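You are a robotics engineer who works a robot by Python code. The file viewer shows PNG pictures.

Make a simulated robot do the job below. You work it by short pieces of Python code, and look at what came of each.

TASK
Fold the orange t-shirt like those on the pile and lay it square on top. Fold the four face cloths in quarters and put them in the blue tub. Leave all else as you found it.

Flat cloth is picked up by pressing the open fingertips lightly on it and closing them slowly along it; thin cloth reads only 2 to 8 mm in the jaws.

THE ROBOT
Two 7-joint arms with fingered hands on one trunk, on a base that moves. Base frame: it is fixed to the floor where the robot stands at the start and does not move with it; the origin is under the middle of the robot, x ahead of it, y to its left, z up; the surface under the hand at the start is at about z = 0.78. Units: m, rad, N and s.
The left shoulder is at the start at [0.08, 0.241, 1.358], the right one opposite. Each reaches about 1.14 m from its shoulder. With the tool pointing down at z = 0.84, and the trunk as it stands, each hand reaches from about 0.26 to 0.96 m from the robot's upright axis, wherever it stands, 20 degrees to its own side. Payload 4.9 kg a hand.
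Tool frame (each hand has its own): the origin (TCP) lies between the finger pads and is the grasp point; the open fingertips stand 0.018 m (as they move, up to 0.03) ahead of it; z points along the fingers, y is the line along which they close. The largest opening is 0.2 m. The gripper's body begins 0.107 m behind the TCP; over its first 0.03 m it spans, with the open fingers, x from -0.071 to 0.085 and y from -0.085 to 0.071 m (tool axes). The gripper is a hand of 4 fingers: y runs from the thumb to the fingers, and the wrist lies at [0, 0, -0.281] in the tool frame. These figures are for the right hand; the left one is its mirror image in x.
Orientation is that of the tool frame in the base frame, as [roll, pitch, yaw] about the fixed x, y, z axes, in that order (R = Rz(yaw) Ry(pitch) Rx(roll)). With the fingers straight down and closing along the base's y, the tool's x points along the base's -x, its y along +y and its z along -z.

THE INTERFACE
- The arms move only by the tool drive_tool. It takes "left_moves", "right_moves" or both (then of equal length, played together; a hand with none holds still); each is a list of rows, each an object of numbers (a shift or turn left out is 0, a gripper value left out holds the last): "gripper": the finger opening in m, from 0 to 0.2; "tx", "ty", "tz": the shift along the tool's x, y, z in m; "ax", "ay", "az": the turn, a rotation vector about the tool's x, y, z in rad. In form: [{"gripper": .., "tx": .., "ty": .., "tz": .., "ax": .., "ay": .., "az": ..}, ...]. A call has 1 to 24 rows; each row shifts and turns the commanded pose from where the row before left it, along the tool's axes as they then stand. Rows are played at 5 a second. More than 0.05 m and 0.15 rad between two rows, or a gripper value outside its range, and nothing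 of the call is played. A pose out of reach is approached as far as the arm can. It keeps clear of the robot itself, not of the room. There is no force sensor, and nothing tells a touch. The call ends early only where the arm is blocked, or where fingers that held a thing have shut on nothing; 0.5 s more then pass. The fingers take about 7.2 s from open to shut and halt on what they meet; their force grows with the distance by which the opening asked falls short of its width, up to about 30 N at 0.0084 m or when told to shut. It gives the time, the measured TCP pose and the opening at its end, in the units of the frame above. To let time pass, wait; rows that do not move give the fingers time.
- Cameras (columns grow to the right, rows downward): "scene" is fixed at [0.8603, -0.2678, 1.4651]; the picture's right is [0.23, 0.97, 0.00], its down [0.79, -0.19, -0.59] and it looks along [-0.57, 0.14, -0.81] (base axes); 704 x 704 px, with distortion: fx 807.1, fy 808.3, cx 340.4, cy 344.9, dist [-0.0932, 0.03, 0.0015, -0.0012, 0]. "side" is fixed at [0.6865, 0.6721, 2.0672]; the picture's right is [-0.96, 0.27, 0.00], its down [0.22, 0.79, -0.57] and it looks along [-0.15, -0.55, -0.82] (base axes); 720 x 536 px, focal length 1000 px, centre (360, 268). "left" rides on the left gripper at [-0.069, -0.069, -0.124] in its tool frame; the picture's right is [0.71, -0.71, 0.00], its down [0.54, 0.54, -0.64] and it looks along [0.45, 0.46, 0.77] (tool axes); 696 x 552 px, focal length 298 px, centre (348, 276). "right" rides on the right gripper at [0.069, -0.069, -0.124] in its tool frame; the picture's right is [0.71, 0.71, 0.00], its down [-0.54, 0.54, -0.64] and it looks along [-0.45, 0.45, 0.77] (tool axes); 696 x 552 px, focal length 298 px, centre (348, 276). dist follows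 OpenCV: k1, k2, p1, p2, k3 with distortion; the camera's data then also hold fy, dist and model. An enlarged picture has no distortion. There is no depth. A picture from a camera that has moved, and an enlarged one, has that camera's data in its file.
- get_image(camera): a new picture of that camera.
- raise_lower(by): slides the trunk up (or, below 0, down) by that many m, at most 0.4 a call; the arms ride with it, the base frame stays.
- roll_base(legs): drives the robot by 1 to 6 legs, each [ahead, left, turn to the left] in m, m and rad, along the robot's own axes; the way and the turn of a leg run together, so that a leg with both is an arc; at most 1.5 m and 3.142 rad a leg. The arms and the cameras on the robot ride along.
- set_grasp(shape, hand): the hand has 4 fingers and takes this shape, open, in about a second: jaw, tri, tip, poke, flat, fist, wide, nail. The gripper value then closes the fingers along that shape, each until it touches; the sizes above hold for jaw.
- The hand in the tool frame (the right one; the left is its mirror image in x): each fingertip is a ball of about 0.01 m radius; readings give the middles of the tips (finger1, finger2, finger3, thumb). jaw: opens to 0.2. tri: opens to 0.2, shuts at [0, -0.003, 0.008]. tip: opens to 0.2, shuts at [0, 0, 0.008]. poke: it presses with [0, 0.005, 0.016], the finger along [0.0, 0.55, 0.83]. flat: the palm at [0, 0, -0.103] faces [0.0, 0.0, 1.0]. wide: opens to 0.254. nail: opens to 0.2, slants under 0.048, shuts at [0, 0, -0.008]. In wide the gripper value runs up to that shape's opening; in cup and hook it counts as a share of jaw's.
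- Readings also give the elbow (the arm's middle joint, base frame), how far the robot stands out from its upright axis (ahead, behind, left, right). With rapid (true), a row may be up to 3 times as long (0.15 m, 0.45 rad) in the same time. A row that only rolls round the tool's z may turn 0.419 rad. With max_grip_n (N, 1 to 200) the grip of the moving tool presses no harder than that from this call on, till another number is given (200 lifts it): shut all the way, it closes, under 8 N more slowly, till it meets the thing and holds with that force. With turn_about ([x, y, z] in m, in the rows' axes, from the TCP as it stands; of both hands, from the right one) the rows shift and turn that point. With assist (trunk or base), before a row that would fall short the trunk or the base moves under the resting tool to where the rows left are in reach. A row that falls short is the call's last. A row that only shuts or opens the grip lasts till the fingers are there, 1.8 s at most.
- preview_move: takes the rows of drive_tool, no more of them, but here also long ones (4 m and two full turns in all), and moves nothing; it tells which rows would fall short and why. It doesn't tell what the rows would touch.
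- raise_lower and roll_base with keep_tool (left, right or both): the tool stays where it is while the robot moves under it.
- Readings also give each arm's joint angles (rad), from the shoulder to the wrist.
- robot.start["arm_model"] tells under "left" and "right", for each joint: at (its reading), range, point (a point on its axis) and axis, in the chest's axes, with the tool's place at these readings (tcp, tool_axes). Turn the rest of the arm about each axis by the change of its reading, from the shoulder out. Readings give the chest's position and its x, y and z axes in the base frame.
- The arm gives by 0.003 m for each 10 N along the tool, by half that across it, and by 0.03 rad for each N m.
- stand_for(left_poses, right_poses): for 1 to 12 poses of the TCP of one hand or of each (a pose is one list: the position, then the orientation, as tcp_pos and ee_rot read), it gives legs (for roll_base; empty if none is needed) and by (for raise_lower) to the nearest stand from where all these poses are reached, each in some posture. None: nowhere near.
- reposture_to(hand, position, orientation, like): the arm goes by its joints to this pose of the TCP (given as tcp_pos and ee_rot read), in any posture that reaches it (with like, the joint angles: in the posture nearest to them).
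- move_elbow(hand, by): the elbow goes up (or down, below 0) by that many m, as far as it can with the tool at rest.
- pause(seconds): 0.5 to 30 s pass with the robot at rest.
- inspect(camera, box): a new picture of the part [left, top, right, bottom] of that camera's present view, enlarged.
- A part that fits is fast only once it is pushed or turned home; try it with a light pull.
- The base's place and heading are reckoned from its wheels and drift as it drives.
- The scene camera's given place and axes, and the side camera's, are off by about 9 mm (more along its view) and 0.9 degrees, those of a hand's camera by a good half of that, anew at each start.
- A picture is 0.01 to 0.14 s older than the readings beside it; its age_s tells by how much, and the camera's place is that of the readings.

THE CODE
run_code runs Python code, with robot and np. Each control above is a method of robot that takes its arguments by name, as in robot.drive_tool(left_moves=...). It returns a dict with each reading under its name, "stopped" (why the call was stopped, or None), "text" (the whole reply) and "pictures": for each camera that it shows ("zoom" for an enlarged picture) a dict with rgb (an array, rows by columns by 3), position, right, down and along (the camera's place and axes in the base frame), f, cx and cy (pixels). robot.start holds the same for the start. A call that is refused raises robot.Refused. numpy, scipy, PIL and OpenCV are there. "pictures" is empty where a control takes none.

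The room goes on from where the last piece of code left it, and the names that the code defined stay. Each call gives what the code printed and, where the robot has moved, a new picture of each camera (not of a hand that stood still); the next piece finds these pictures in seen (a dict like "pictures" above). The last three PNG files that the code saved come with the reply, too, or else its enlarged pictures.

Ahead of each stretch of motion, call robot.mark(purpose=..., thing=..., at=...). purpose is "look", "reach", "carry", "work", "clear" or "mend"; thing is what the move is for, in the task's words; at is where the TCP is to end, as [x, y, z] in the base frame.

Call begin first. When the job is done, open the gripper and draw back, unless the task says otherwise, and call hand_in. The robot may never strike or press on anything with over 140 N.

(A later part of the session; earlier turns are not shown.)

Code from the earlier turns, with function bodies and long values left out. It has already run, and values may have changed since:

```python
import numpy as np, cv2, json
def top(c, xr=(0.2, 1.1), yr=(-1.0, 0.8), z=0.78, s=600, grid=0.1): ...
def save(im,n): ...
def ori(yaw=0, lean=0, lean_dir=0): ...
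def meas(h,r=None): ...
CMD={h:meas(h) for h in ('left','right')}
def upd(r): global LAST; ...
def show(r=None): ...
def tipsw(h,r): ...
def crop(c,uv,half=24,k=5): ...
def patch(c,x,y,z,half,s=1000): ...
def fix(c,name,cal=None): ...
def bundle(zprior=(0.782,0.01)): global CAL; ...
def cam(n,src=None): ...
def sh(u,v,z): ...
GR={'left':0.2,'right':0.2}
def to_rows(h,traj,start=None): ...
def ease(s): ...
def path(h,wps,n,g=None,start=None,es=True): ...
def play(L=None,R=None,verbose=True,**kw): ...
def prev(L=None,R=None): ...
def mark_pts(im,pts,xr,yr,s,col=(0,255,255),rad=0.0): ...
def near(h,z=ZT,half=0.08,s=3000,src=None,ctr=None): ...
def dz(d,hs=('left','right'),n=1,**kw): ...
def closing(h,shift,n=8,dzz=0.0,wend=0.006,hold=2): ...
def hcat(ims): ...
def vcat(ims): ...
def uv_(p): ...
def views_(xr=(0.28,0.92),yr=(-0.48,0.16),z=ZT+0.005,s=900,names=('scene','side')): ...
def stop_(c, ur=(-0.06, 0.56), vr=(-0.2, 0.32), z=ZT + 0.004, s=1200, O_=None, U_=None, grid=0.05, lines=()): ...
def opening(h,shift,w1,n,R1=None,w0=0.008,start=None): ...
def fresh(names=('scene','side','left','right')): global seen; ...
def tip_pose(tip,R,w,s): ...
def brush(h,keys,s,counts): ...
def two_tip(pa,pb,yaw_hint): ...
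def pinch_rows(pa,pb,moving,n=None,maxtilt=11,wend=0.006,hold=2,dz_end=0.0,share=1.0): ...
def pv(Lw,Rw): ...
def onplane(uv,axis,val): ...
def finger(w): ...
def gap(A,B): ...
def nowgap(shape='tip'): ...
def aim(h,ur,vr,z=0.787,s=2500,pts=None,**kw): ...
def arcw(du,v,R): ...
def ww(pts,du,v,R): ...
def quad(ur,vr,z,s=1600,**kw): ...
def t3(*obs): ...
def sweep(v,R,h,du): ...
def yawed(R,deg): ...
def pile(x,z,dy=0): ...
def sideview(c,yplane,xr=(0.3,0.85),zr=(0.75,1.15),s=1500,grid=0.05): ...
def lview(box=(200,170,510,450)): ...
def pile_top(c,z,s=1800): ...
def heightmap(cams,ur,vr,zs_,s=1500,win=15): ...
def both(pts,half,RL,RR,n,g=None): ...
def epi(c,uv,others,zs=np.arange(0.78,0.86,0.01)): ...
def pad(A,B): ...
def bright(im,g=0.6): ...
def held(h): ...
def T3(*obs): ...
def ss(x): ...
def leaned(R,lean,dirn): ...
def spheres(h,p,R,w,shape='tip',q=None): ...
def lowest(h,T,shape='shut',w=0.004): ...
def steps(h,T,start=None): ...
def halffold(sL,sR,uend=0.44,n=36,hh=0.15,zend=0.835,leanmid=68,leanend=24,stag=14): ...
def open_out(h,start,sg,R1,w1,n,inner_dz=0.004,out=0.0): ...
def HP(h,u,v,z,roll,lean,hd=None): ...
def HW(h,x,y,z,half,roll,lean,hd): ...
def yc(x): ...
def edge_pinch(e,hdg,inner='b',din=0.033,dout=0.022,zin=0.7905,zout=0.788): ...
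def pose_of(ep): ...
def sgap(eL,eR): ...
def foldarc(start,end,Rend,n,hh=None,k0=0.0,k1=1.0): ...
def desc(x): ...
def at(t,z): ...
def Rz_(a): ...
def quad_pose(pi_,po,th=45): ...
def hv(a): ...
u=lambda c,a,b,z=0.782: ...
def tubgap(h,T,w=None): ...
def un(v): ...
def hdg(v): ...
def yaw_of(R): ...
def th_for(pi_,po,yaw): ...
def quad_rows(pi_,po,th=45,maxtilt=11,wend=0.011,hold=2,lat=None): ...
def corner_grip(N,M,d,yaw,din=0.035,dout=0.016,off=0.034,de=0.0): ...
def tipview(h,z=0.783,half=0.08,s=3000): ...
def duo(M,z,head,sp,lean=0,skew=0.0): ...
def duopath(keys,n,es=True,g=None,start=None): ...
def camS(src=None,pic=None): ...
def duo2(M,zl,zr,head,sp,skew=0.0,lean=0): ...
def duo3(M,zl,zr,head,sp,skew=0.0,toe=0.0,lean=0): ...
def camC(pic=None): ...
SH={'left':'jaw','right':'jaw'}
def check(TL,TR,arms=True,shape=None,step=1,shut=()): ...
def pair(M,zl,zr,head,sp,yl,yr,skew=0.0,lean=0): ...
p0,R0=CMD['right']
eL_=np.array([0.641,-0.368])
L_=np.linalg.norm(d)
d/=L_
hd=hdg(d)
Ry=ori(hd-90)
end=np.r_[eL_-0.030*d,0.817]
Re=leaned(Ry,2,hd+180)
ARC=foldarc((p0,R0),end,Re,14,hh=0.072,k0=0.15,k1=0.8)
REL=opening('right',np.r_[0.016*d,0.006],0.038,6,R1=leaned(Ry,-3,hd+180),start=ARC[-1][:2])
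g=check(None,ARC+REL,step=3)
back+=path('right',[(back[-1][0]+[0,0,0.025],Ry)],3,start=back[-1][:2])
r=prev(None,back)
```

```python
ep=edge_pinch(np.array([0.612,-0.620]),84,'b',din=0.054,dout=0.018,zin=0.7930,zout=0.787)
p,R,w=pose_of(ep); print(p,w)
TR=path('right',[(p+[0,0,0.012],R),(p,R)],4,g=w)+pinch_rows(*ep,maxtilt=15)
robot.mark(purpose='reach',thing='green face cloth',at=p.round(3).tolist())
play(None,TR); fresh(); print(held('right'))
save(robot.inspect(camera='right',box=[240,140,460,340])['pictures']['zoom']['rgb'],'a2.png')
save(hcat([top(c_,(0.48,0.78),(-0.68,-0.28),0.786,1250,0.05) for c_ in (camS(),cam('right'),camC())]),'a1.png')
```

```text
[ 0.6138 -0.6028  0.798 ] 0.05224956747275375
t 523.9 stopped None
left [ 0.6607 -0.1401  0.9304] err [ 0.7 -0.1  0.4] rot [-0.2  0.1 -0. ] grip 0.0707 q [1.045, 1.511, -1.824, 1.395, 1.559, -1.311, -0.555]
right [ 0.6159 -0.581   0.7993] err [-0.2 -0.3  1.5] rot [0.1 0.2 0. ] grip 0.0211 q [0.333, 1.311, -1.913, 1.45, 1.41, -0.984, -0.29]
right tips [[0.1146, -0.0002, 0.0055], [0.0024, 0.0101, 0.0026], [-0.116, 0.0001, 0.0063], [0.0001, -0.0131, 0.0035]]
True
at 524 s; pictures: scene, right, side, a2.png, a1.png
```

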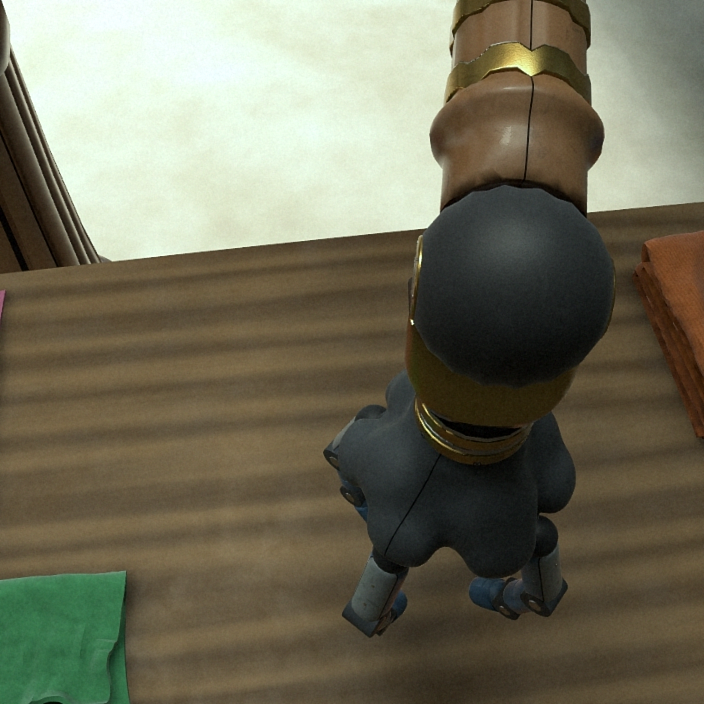

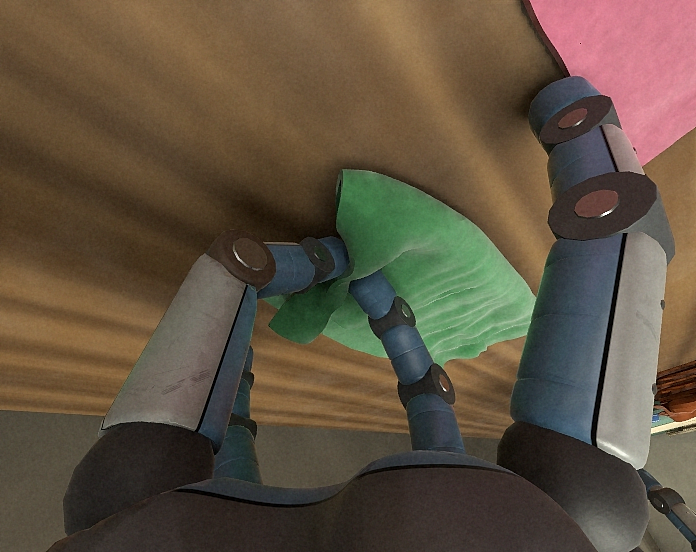

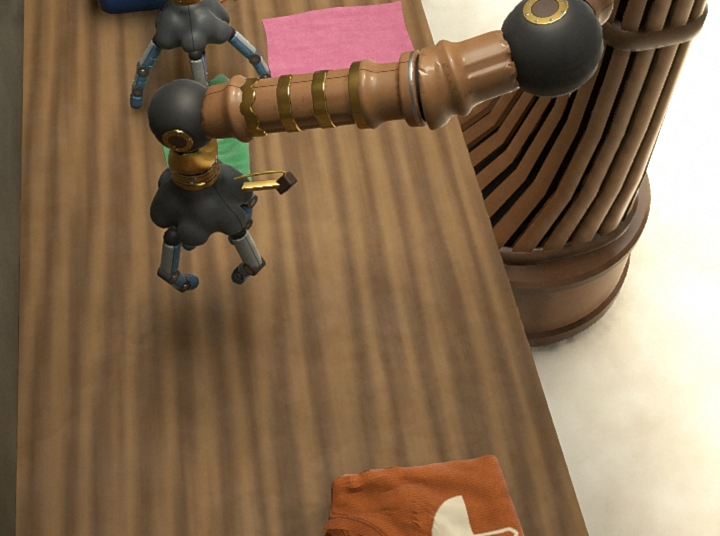

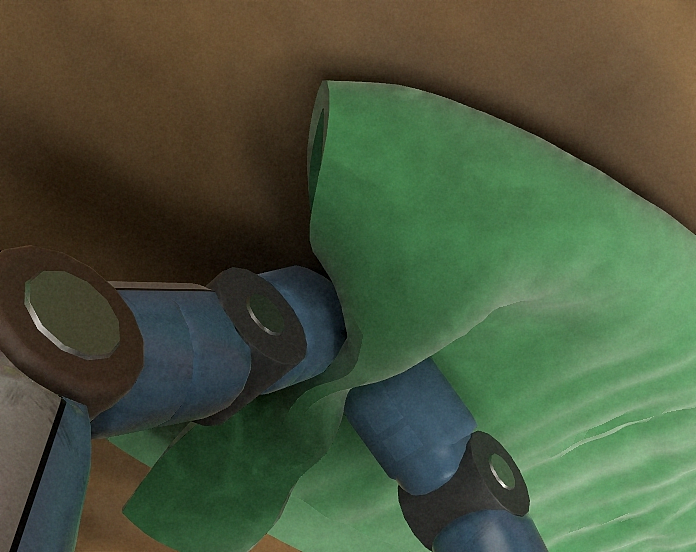

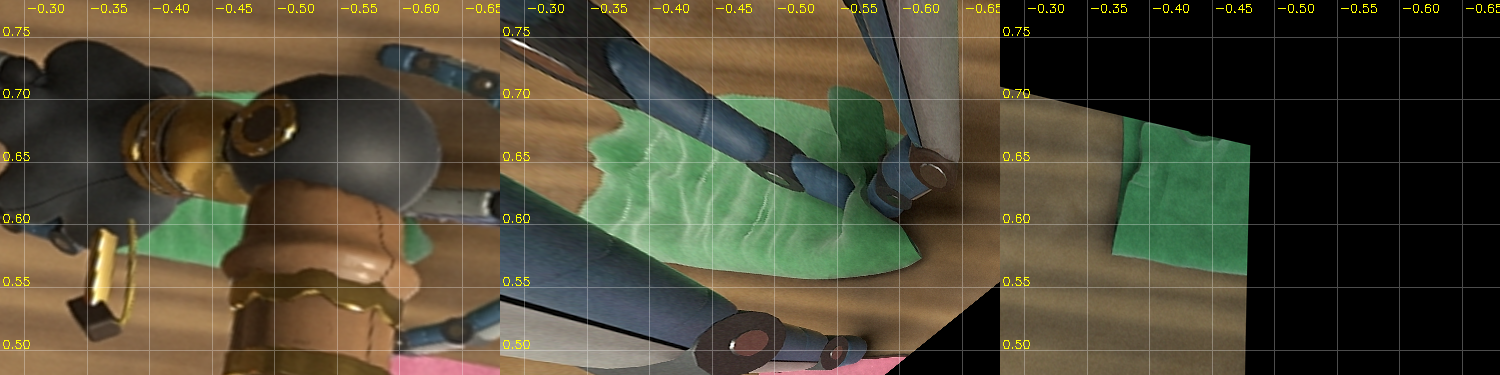

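```python
p0,R0=CMD['right']; eL_=np.array([0.641,-0.377]); d=eL_-p0[:2]; L_=np.linalg.norm(d); d/=L_; hd=hdg(d); print(hd,L_)
Ry=ori(hd-90); Re=leaned(Ry,6,hd+180)
end=np.r_[eL_-0.039*d,0.817]
ARC=foldarc((p0,R0),end,Re,14,hh=0.067,k0=0.15,k1=0.8)
REL=opening('right',np.r_[0.02*d,0.006],0.04,6,R1=leaned(Ry,0,hd+180),start=ARC[-1][:2])
g=check(None,ARC+REL,step=3); r=prev(None,ARC+REL)
if g>15 and 'every row' in r['text']:
    robot.mark(purpose='work',thing='green face cloth',at=end.round(3).tolist())
    play(None,ARC[:5]); fresh()
    save(robot.inspect(camera='right',box=[150,60,520,360])['pictures']['zoom']['rgb'],'a2.png')
```

```text
83.03935390787386 0.2052242554663197
gaps mm [342, 313, 227, 152, 134, 132, 129, 128] q {'left': [1.04, 1.51, -1.83, 1.4, 1.55, -1.31, -0.55], 'right': [-0.3, 1.33, -1.81, 0.75, 1.58, -1.23, -0.37]}
every row is in reach
right fingertips at the last pose, as now bent (base frame): [[0.524, -0.382, 0.818], [0.637, -0.386, 0.821], [0.753, -0.41, 0.818], [0.637, -0.409, 0.82]]
t 525.4 stopped None
left [ 0.6608 -0.1399  0.9301] err [0.8 0.1 0.1] rot [-0.2  0.2 -0. ] grip 0.0707 q [1.045, 1.511, -1.824, 1.395, 1.559, -1.311, -0.555]
right [ 0.6197 -0.542   0.8604] err [-1.   0.9  0.2] rot [0.1 0.2 0.1] grip 0.0205 q [0.241, 1.391, -1.852, 1.442, 1.464, -1.098, -0.227]
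right tips [[0.1146, -0.0002, 0.0055], [0.0024, 0.0101, 0.0026], [-0.116, 0.0001, 0.0063], [0.0001, -0.0131, 0.0035]]
at 526 s; pictures: scene, right, side, a2.png
```

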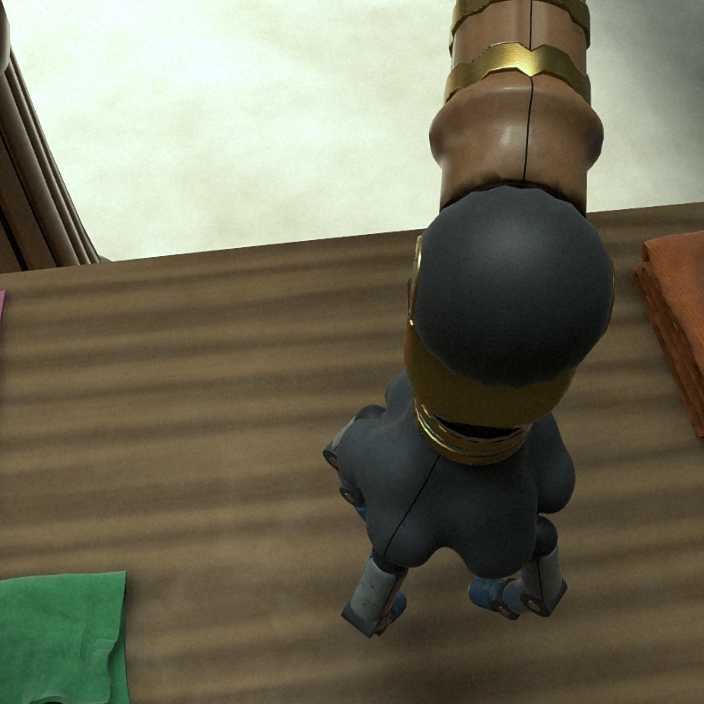

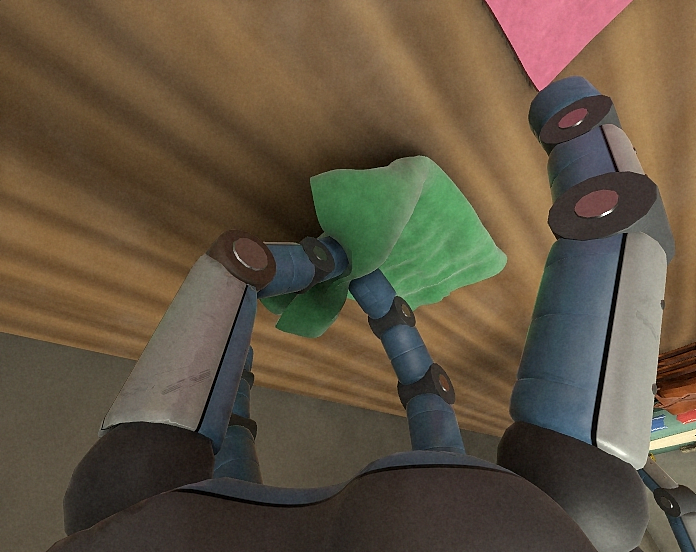

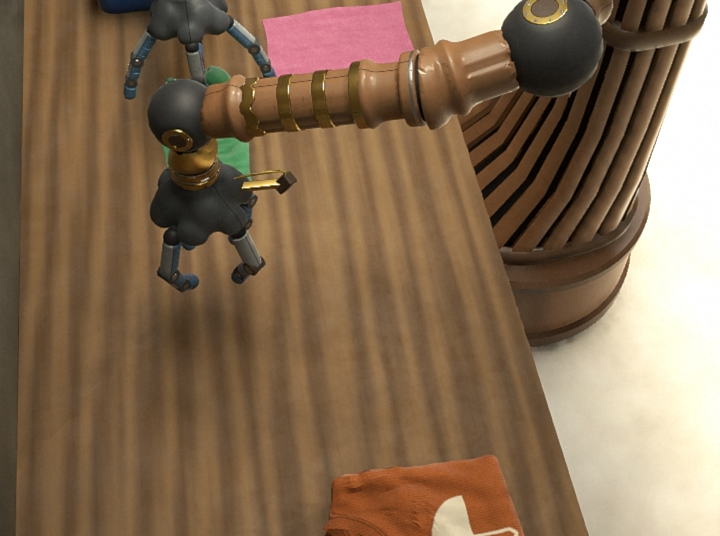

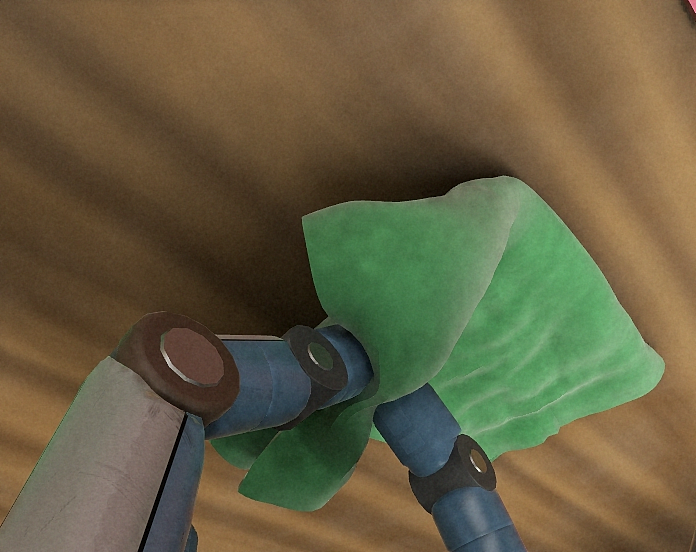

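```python
play(None,ARC[5:]); fresh()
save(robot.inspect(camera='right',box=[150,20,520,360])['pictures']['zoom']['rgb'],'a2.png')
save(hcat([top(c_,(0.52,0.78),(-0.58,-0.30),0.792,1700,0.05) for c_ in (cam('left'),cam('right'),camC())]),'a1.png')
save(robot.inspect(camera='left',box=[0,20,220,280])['pictures']['zoom']['rgb'],'a3.png')
```

```text
t 527.8 stopped None
left [ 0.6607 -0.1399  0.9303] err [0.7 0.1 0.3] rot [-0.2  0.1 -0. ] grip 0.0707 q [1.045, 1.513, -1.824, 1.396, 1.56, -1.311, -0.553]
right [ 0.6358 -0.4151  0.8181] err [-0.5  0.6  1.1] rot [-0.1  0.2  0.1] grip 0.0201 q [-0.344, 1.325, -1.815, 0.674, 1.562, -1.325, -0.389]
right tips [[0.1146, -0.0002, 0.0055], [0.0017, 0.0096, 0.0029], [-0.1149, 0.0006, 0.0059], [0.0005, -0.0131, 0.0049]]
at 528 s; pictures: scene, right, side, a2.png, a1.png, a3.png
```

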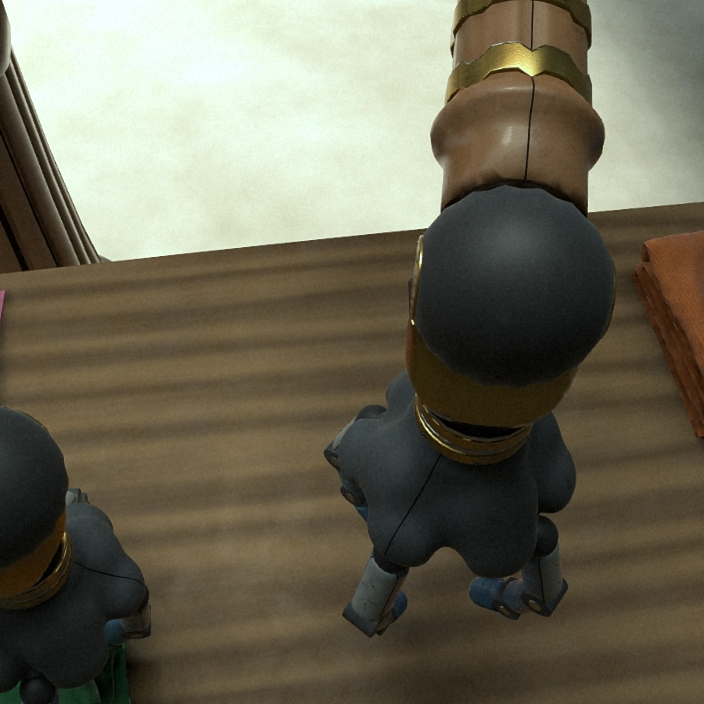

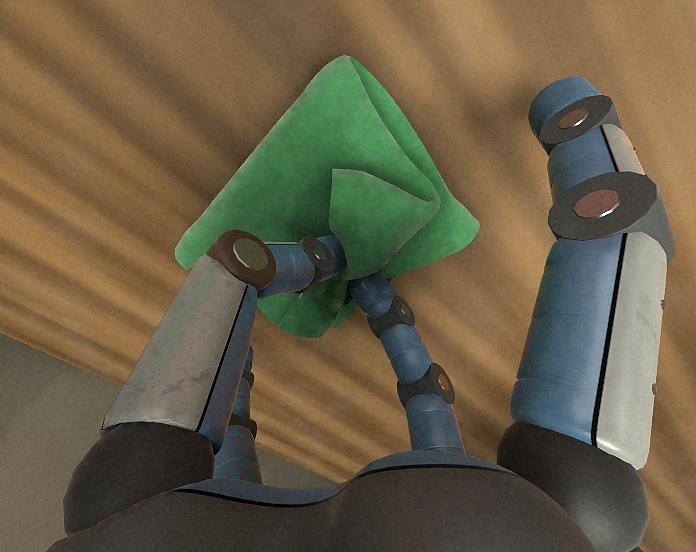

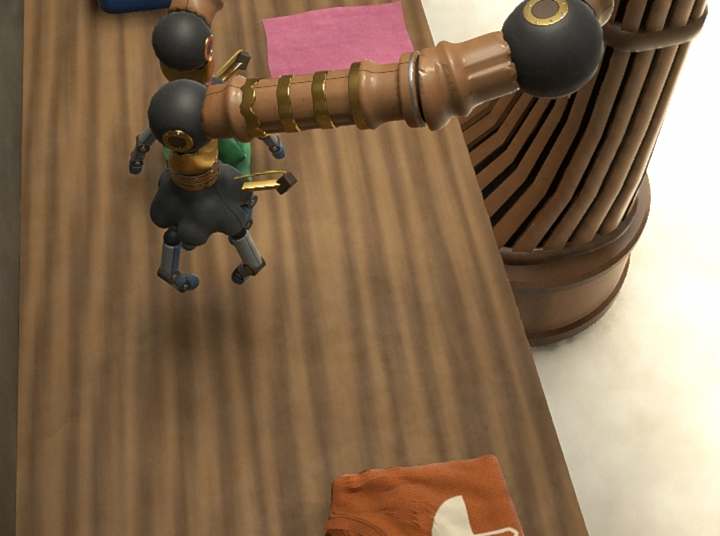

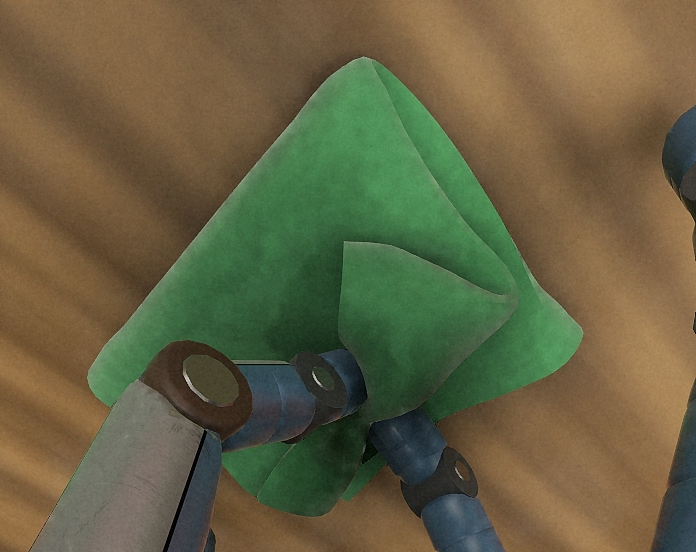

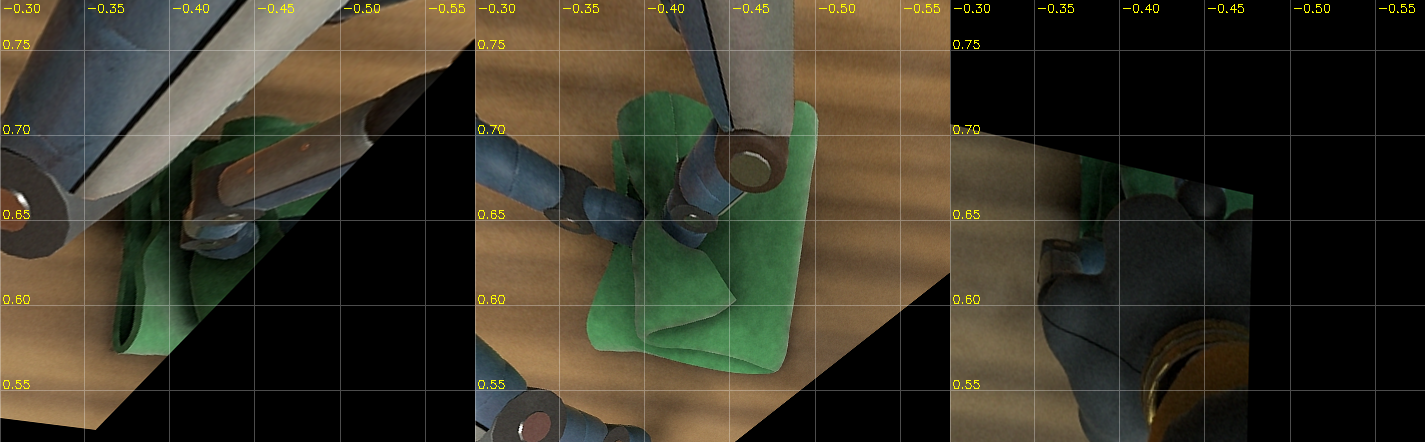

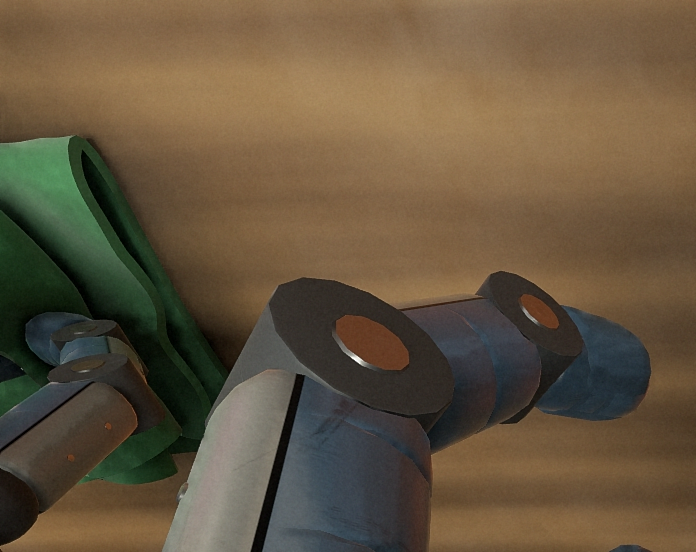

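```python
pe=CMD['right'][0]; d3=np.r_[d,0]; Re2=leaned(Ry,14,hd+180)
TR=path('right',[(pe-0.02*d3+[0,0,0.02],leaned(Ry,10,hd+180)),(pe-0.031*d3+[0,0,0.007],Re2)],5)
r=prev(None,TR)
if 'every row' in r['text']:
    play(None,TR); fresh()
    save(robot.inspect(camera='right',box=[150,20,520,360])['pictures']['zoom']['rgb'],'a2.png')
    save(hcat([top(c_,(0.52,0.78),(-0.58,-0.30),0.792,1700,0.05) for c_ in (cam('left'),cam('right'),camC())]),'a1.png')
```

```text
every row is in reach
right fingertips at the last pose, as now bent (base frame): [[0.518, -0.434, 0.819], [0.631, -0.438, 0.82], [0.746, -0.462, 0.819], [0.63, -0.46, 0.823]]
t 529.3 stopped None
left [ 0.6608 -0.14    0.9302] err [0.8 0.  0.2] rot [-0.2  0.1 -0. ] grip 0.0707 q [1.044, 1.511, -1.824, 1.395, 1.559, -1.311, -0.553]
right [ 0.632  -0.4456  0.8244] err [-0.5  0.9  0.4] rot [-0.   0.3  0.1] grip 0.0201 q [-0.387, 1.333, -1.861, 0.609, 1.569, -1.435, -0.408]
right tips [[0.1146, -0.0002, 0.0055], [0.0017, 0.0096, 0.0029], [-0.1149, 0.0006, 0.0059], [0.0001, -0.014, 0.0044]]
at 529 s; pictures: scene, right, side, a2.png, a1.png
```

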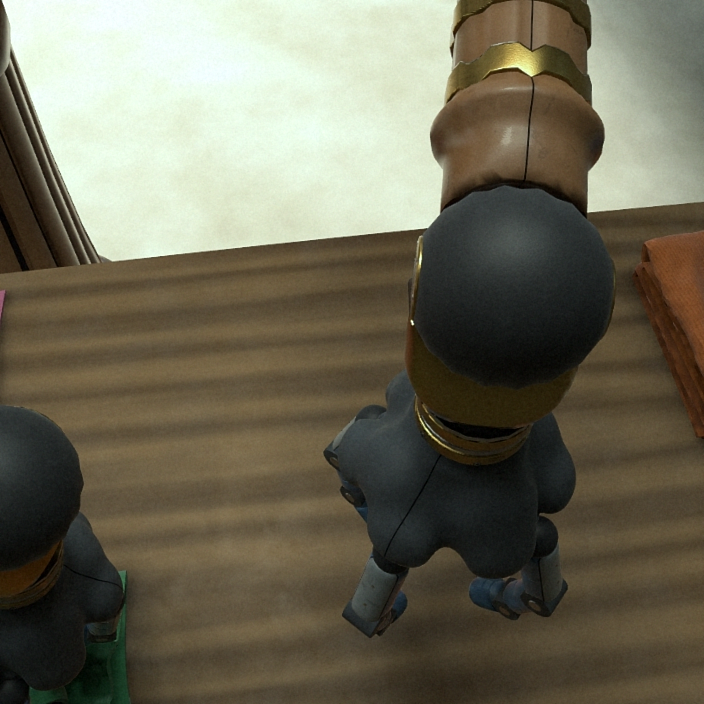

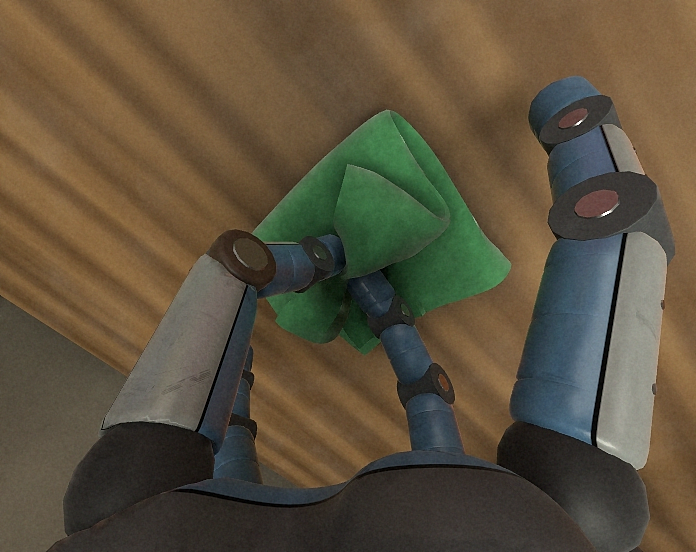

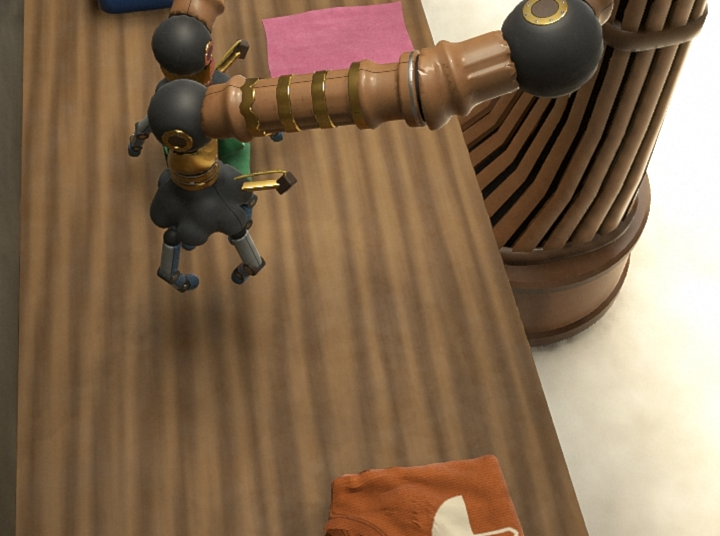

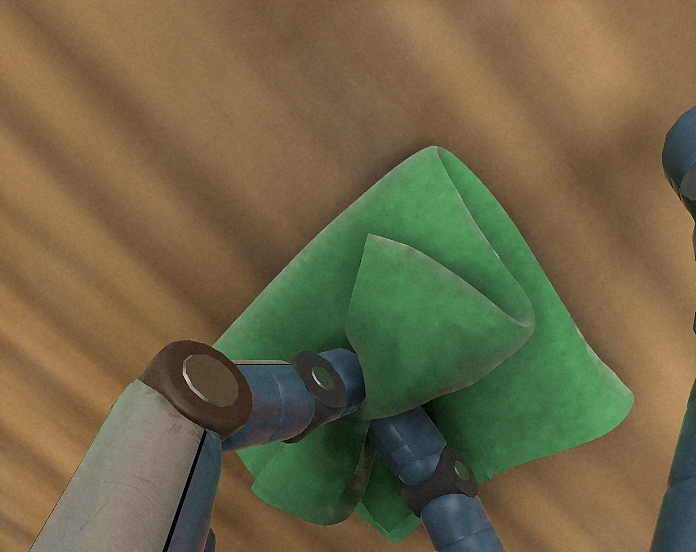

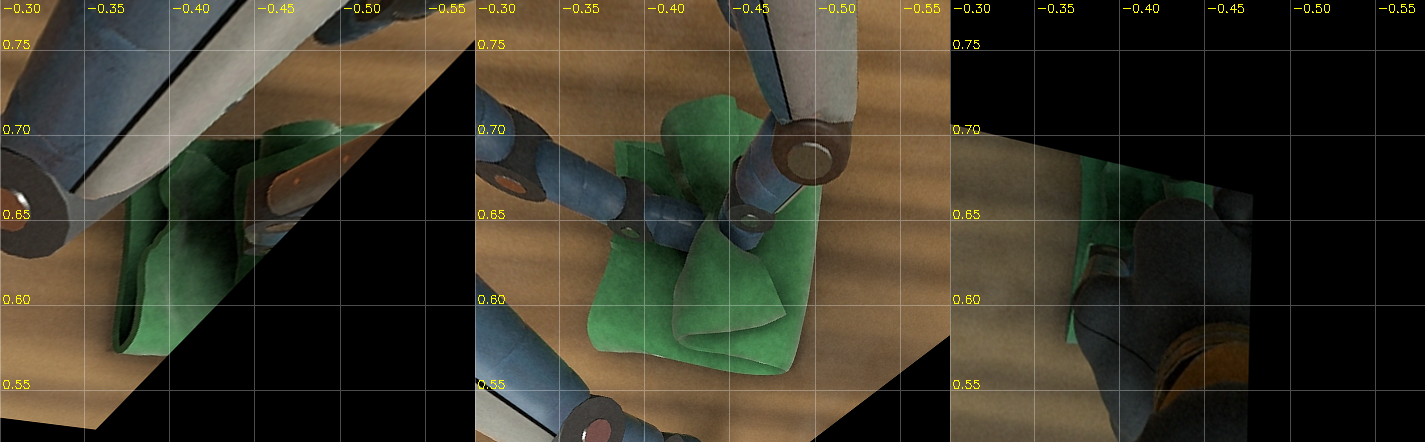

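```python
p0,R0=CMD['right']; t0=p0+R0@np.array([0,-0.012,0.008]); print(t0)
TR=brush('right',[(at(t0+0.012*d3,0.816),leaned(Ry,6,hd+180),0.036),(at(t0+0.072*d3,0.814),leaned(Ry,-10,hd+180),0.04),(at(t0+0.078*d3,0.845),leaned(Ry,-12,hd+180),0.04),(at(t0+0.0*d3,0.90),leaned(Ry,-3,hd+180),0.04)],-1,[5,5,2,5])
print(steps('right',TR)); print(lowest('right',TR,'tip',0.04))
g=check(None,TR,step=2); r=prev(None,TR)
if g>15 and 'every row' in r['text']:
    robot.mark(purpose='work',thing='green face cloth',at=TR[9][0].round(3).tolist())
    play(None,TR); fresh()
    save(robot.inspect(camera='right',box=[230,60,540,320])['pictures']['zoom']['rgb'],'a2.png')
    save(hcat([top(c_,(0.52,0.78),(-0.58,-0.30),0.792,1700,0.05) for c_ in (cam('left'),cam('right'),camC())]),'a1.png')
    save(robot.inspect(camera='left',box=[0,20,220,280])['pictures']['zoom']['rgb'],'a3.png')
```

```text
[ 0.6309 -0.46    0.8191]
(np.float64(0.027), np.float64(0.056))
[0.801, 0.8, 0.8, 0.799, 0.8, 0.802, 0.804, 0.804, 0.804, 0.803, 0.816, 0.835, 0.847, 0.86, 0.871, 0.881, 0.89]
gaps mm [133, 138, 138, 131, 117, 108, 100, 117, 157] q {'left': [1.04, 1.51, -1.83, 1.4, 1.55, -1.31, -0.55], 'right': [-0.08, 1.45, -1.79, 1.11, 1.57, -1.27, -0.24]}
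every row is in reach
right fingertips at the last pose, as now bent (base frame): [[0.52, -0.416, 0.904], [0.633, -0.421, 0.908], [0.748, -0.444, 0.904], [0.632, -0.444, 0.904]]
t 533.1 stopped None
left [ 0.6607 -0.1401  0.9302] err [ 0.7 -0.1  0.2] rot [-0.2  0.2 -0. ] grip 0.0707 q [1.045, 1.511, -1.824, 1.395, 1.559, -1.311, -0.553]
right [ 0.634  -0.4308  0.9097] err [-0.5 -0.2  0.1] rot [ 0.1  0.1 -0.1] grip 0.0384 q [-0.087, 1.457, -1.799, 1.114, 1.581, -1.262, -0.23]
right tips [[0.1458, -0.0001, -0.0131], [-0.0001, 0.0289, 0.0083], [-0.1464, 0.0002, -0.0133], [0.0005, -0.029, 0.0079]]
at 533 s; pictures: scene, right, side, a2.png, a1.png, a3.png
```

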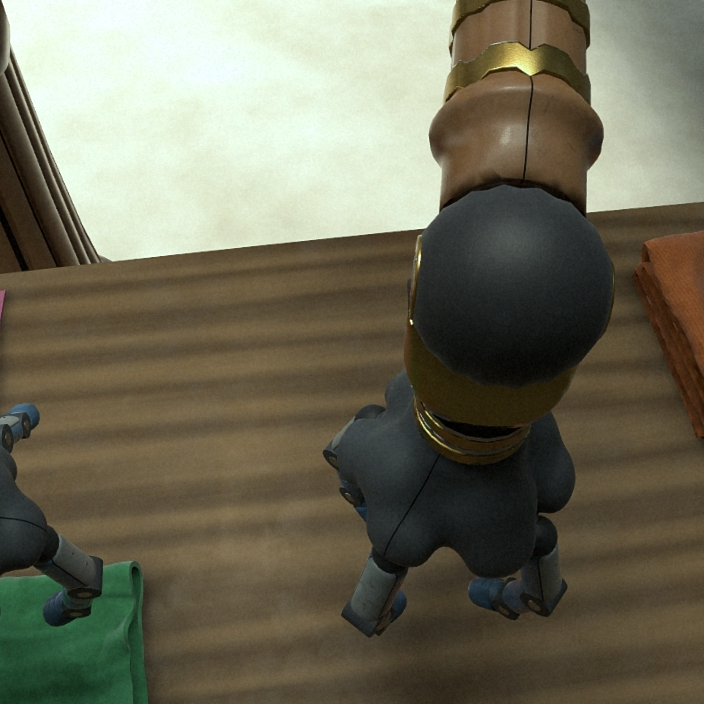

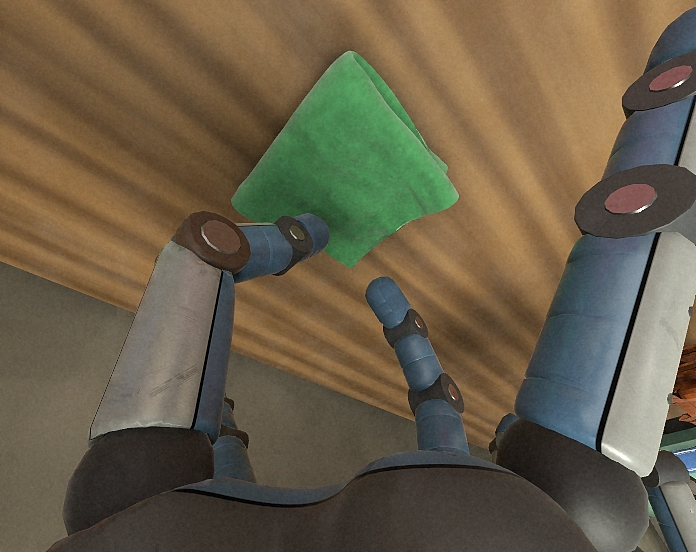

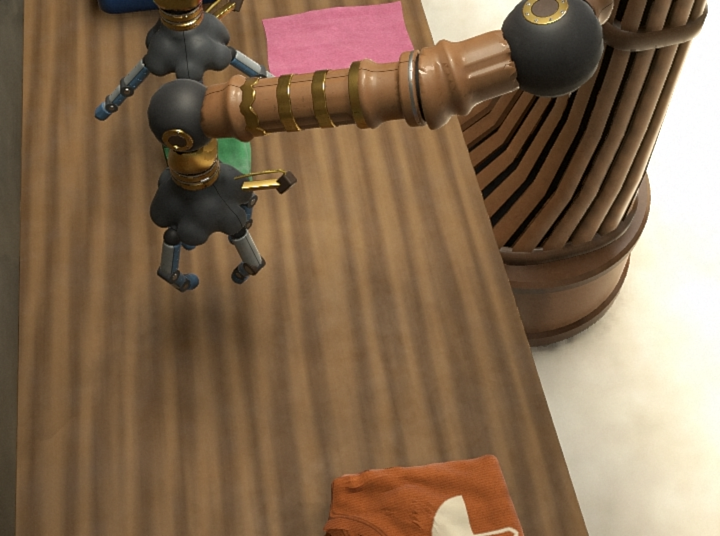

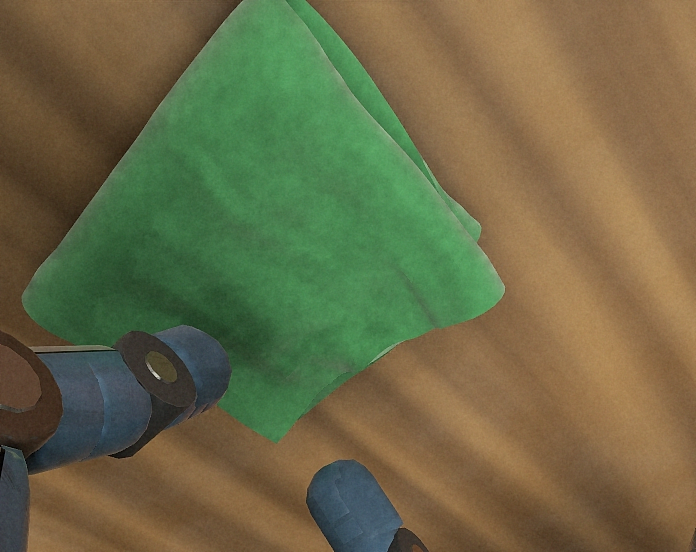

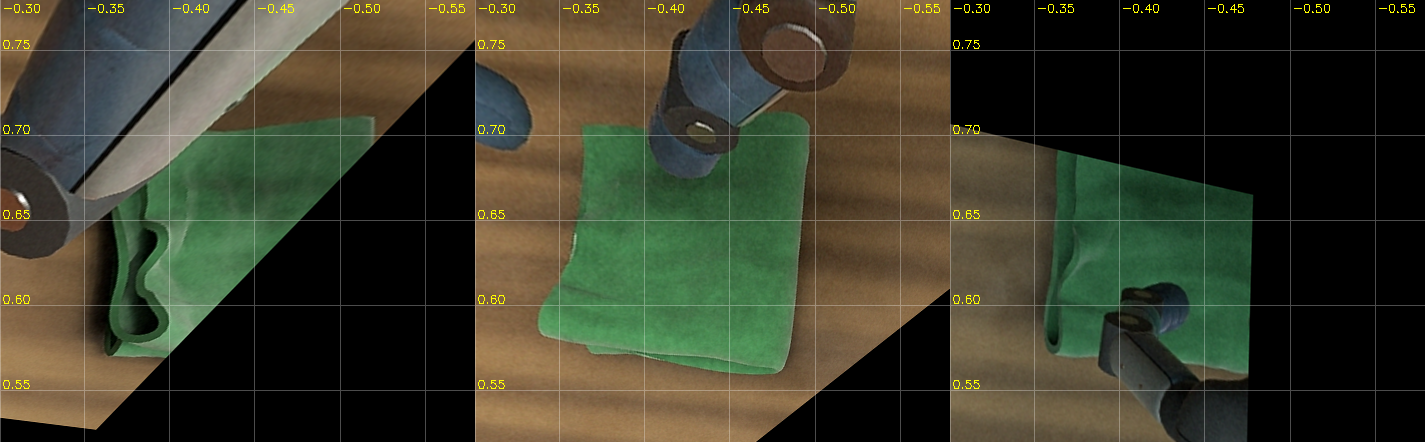

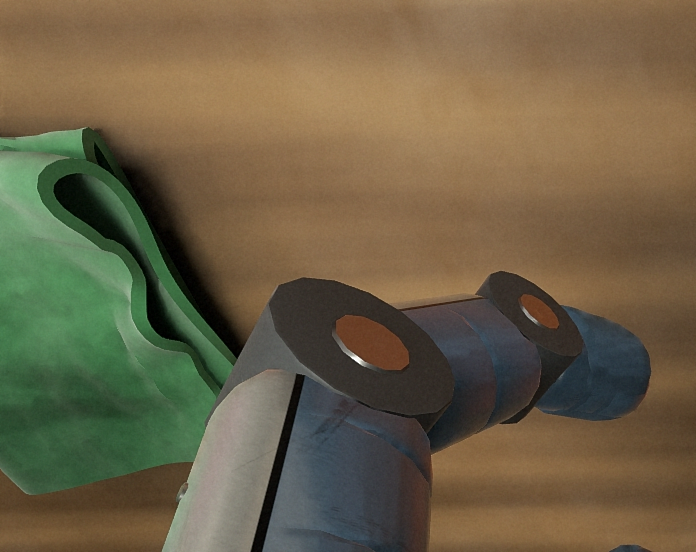

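```python
e=np.array([0.634,-0.490]); hin=84.0
pi_=np.r_[e+0.044*hv(hin),0.7995]; po=np.r_[e-0.019*hv(hin),0.7875]; th=th_for(pi_,po,-51)
p,R,w=quad_pose(pi_,po,th); print(p,w,yaw_of(R),th)
SH.update(left='tip',right='jaw'); GRs=dict(GR); GR.update(left=0.2,right=0.2)
n=24
TR=path('right',[(p+[0,0.01,0.075],R),(p+[0,0,0.045],R)],n,g=w)
TL=path('left',[((0.40,-0.27,0.93),ori(240))],n,g=0.068)
print(steps('right',TR),steps('left',TL)); g=check(TL,TR,step=3); GR.update(GRs); r=prev(TL,TR)
if g>15 and 'every row' in r['text']:
    robot.mark(purpose='reach',thing='green face cloth',at=p.round(3).tolist())
    upd(robot.set_grasp(shape='jaw',hand='right')); upd(robot.set_grasp(shape='tip',hand='left')); GR.update(left=0.2,right=0.2)
    play(TL,TR); fresh()
    save(tipview('right',0.792,0.10,3000),'a1.png')
```

```text
[ 0.6352 -0.4791  0.8014] 0.0706972987469859 -51.51045711762964 -135
(np.float64(0.01), np.float64(0.047)) (np.float64(0.016), np.float64(0.021))
gaps mm [101, 92, 91, 107, 123, 119, 132, 154, 169] q {'left': [1.38, 1.54, -1.94, 2.29, 1.3, -1.32, 0.42], 'right': [0.09, 1.36, -1.83, 1.25, 1.5, -1.08, 0.51]}
every row is in reach
left fingertips at the last pose, as now bent (base frame): [[0.378, -0.309, 0.922], [0.44, -0.293, 0.922], [0.423, -0.231, 0.922], [0.362, -0.248, 0.922]]
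right fingertips at the last pose, as now bent (base frame): [[0.542, -0.37, 0.879], [0.657, -0.46, 0.842], [0.727, -0.593, 0.84], [0.612, -0.496, 0.835]]
t 540.4 stopped None
left [ 0.401  -0.2701  0.9299] err [ 1.  -0.1 -0.1] rot [-0.3 -0.1 -0.2] grip 0.067 q [1.386, 1.543, -1.946, 2.285, 1.297, -1.306, 0.408]
right [ 0.6349 -0.4796  0.8469] err [-0.3 -0.5  0.5] rot [ 0.2 -0.1  0.2] grip 0.0688 q [0.091, 1.361, -1.831, 1.257, 1.496, -1.077, 0.511]
left tips [[-0.1425, -0.0002, -0.01], [0.0005, 0.0375, 0.0064], [0.1426, 0.0007, -0.0102], [-0.0005, -0.0389, 0.0062]]
right tips [[0.0415, 0.0003, 0.0063], [0.0006, 0.0393, 0.0067], [-0.0398, 0.0, 0.0063], [-0.0001, -0.0414, 0.0063]]
at 540 s; pictures: scene, right, left, side, a1.png
```

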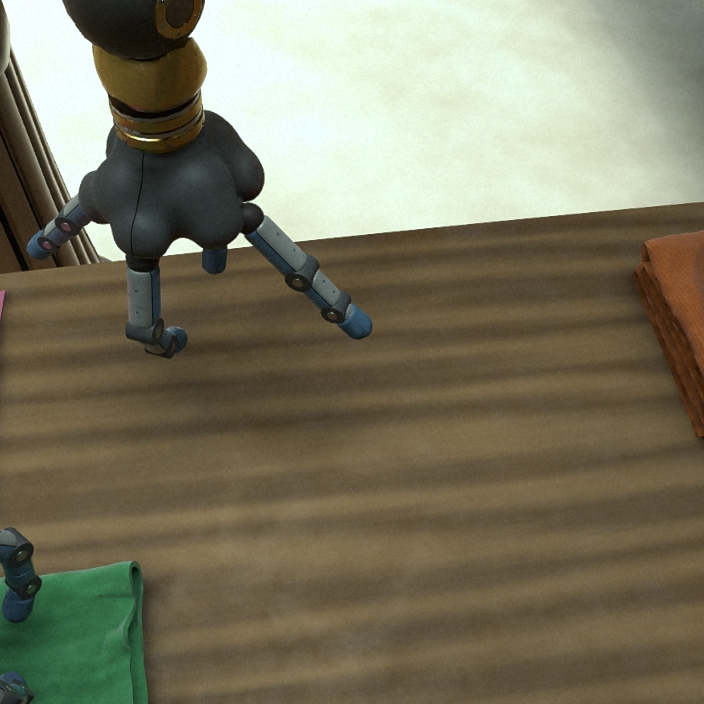

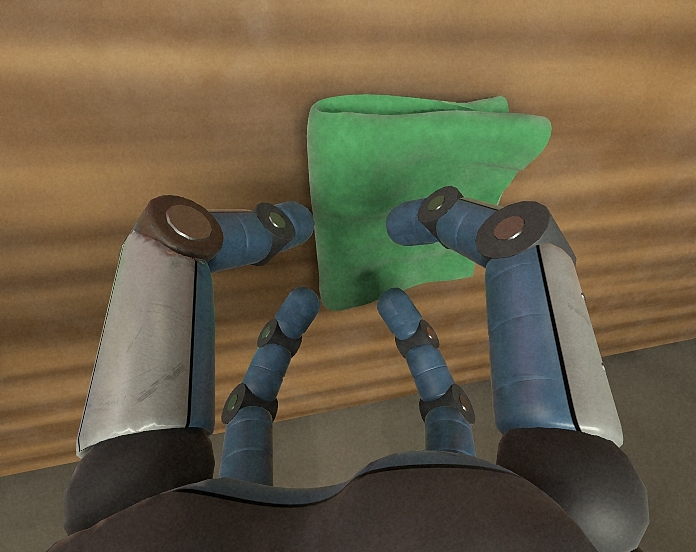

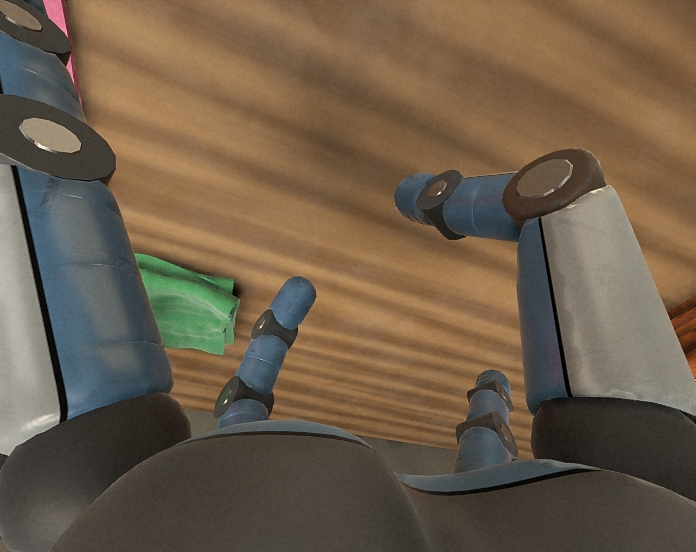

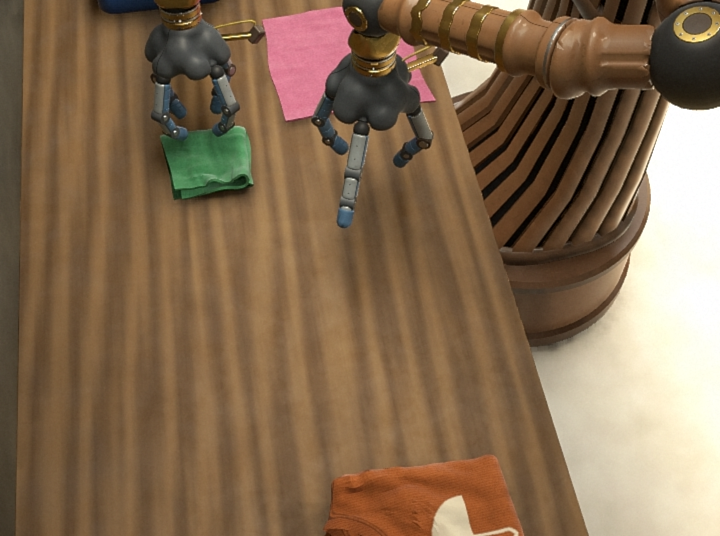

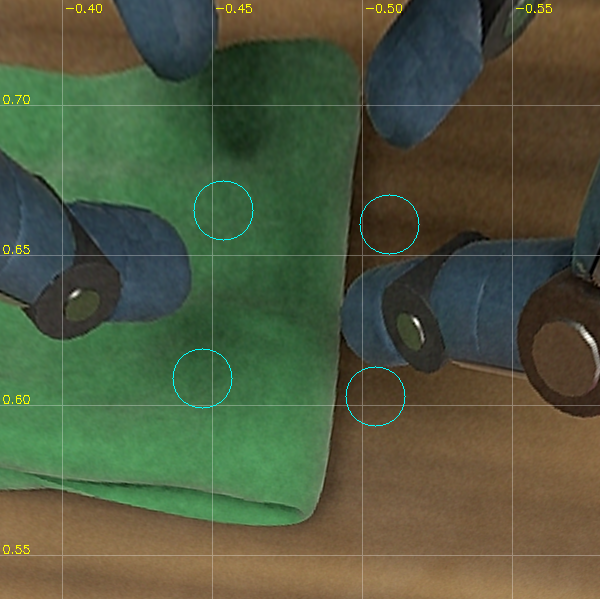

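```python
e=np.array([0.634,-0.493])
pi_=np.r_[e+0.044*hv(hin),0.7995]; po=np.r_[e-0.019*hv(hin),0.7875]
p,R,w=quad_pose(pi_,po,th)
TR=path('right',[(p,R)],4)+quad_rows(pi_,po,th,maxtilt=20)
play(None,TR); fresh(); print(held('right'))
save(robot.inspect(camera='right',box=[230,80,580,360])['pictures']['zoom']['rgb'],'a1.png')
save(robot.inspect(camera='side',box=[130,80,300,215])['pictures']['zoom']['rgb'],'a2.png')
```

```text
t 544.6 stopped None
left [ 0.401  -0.2702  0.93  ] err [ 1.  -0.2  0. ] rot [-0.2  0.  -0.2] grip 0.0679 q [1.386, 1.545, -1.944, 2.285, 1.3, -1.306, 0.407]
right [ 0.6373 -0.4637  0.8027] err [ 0.1 -1.5  3.9] rot [-0.   0.  -0.3] grip 0.0357 q [0.131, 1.262, -1.822, 1.23, 1.471, -0.906, 0.445]
right tips [[0.0203, 0.0001, 0.0036], [-0.0008, 0.0204, 0.0044], [-0.017, -0.0022, 0.0023], [0.0001, -0.0198, 0.0044]]
True
at 545 s; pictures: scene, right, side, a1.png, a2.png
```

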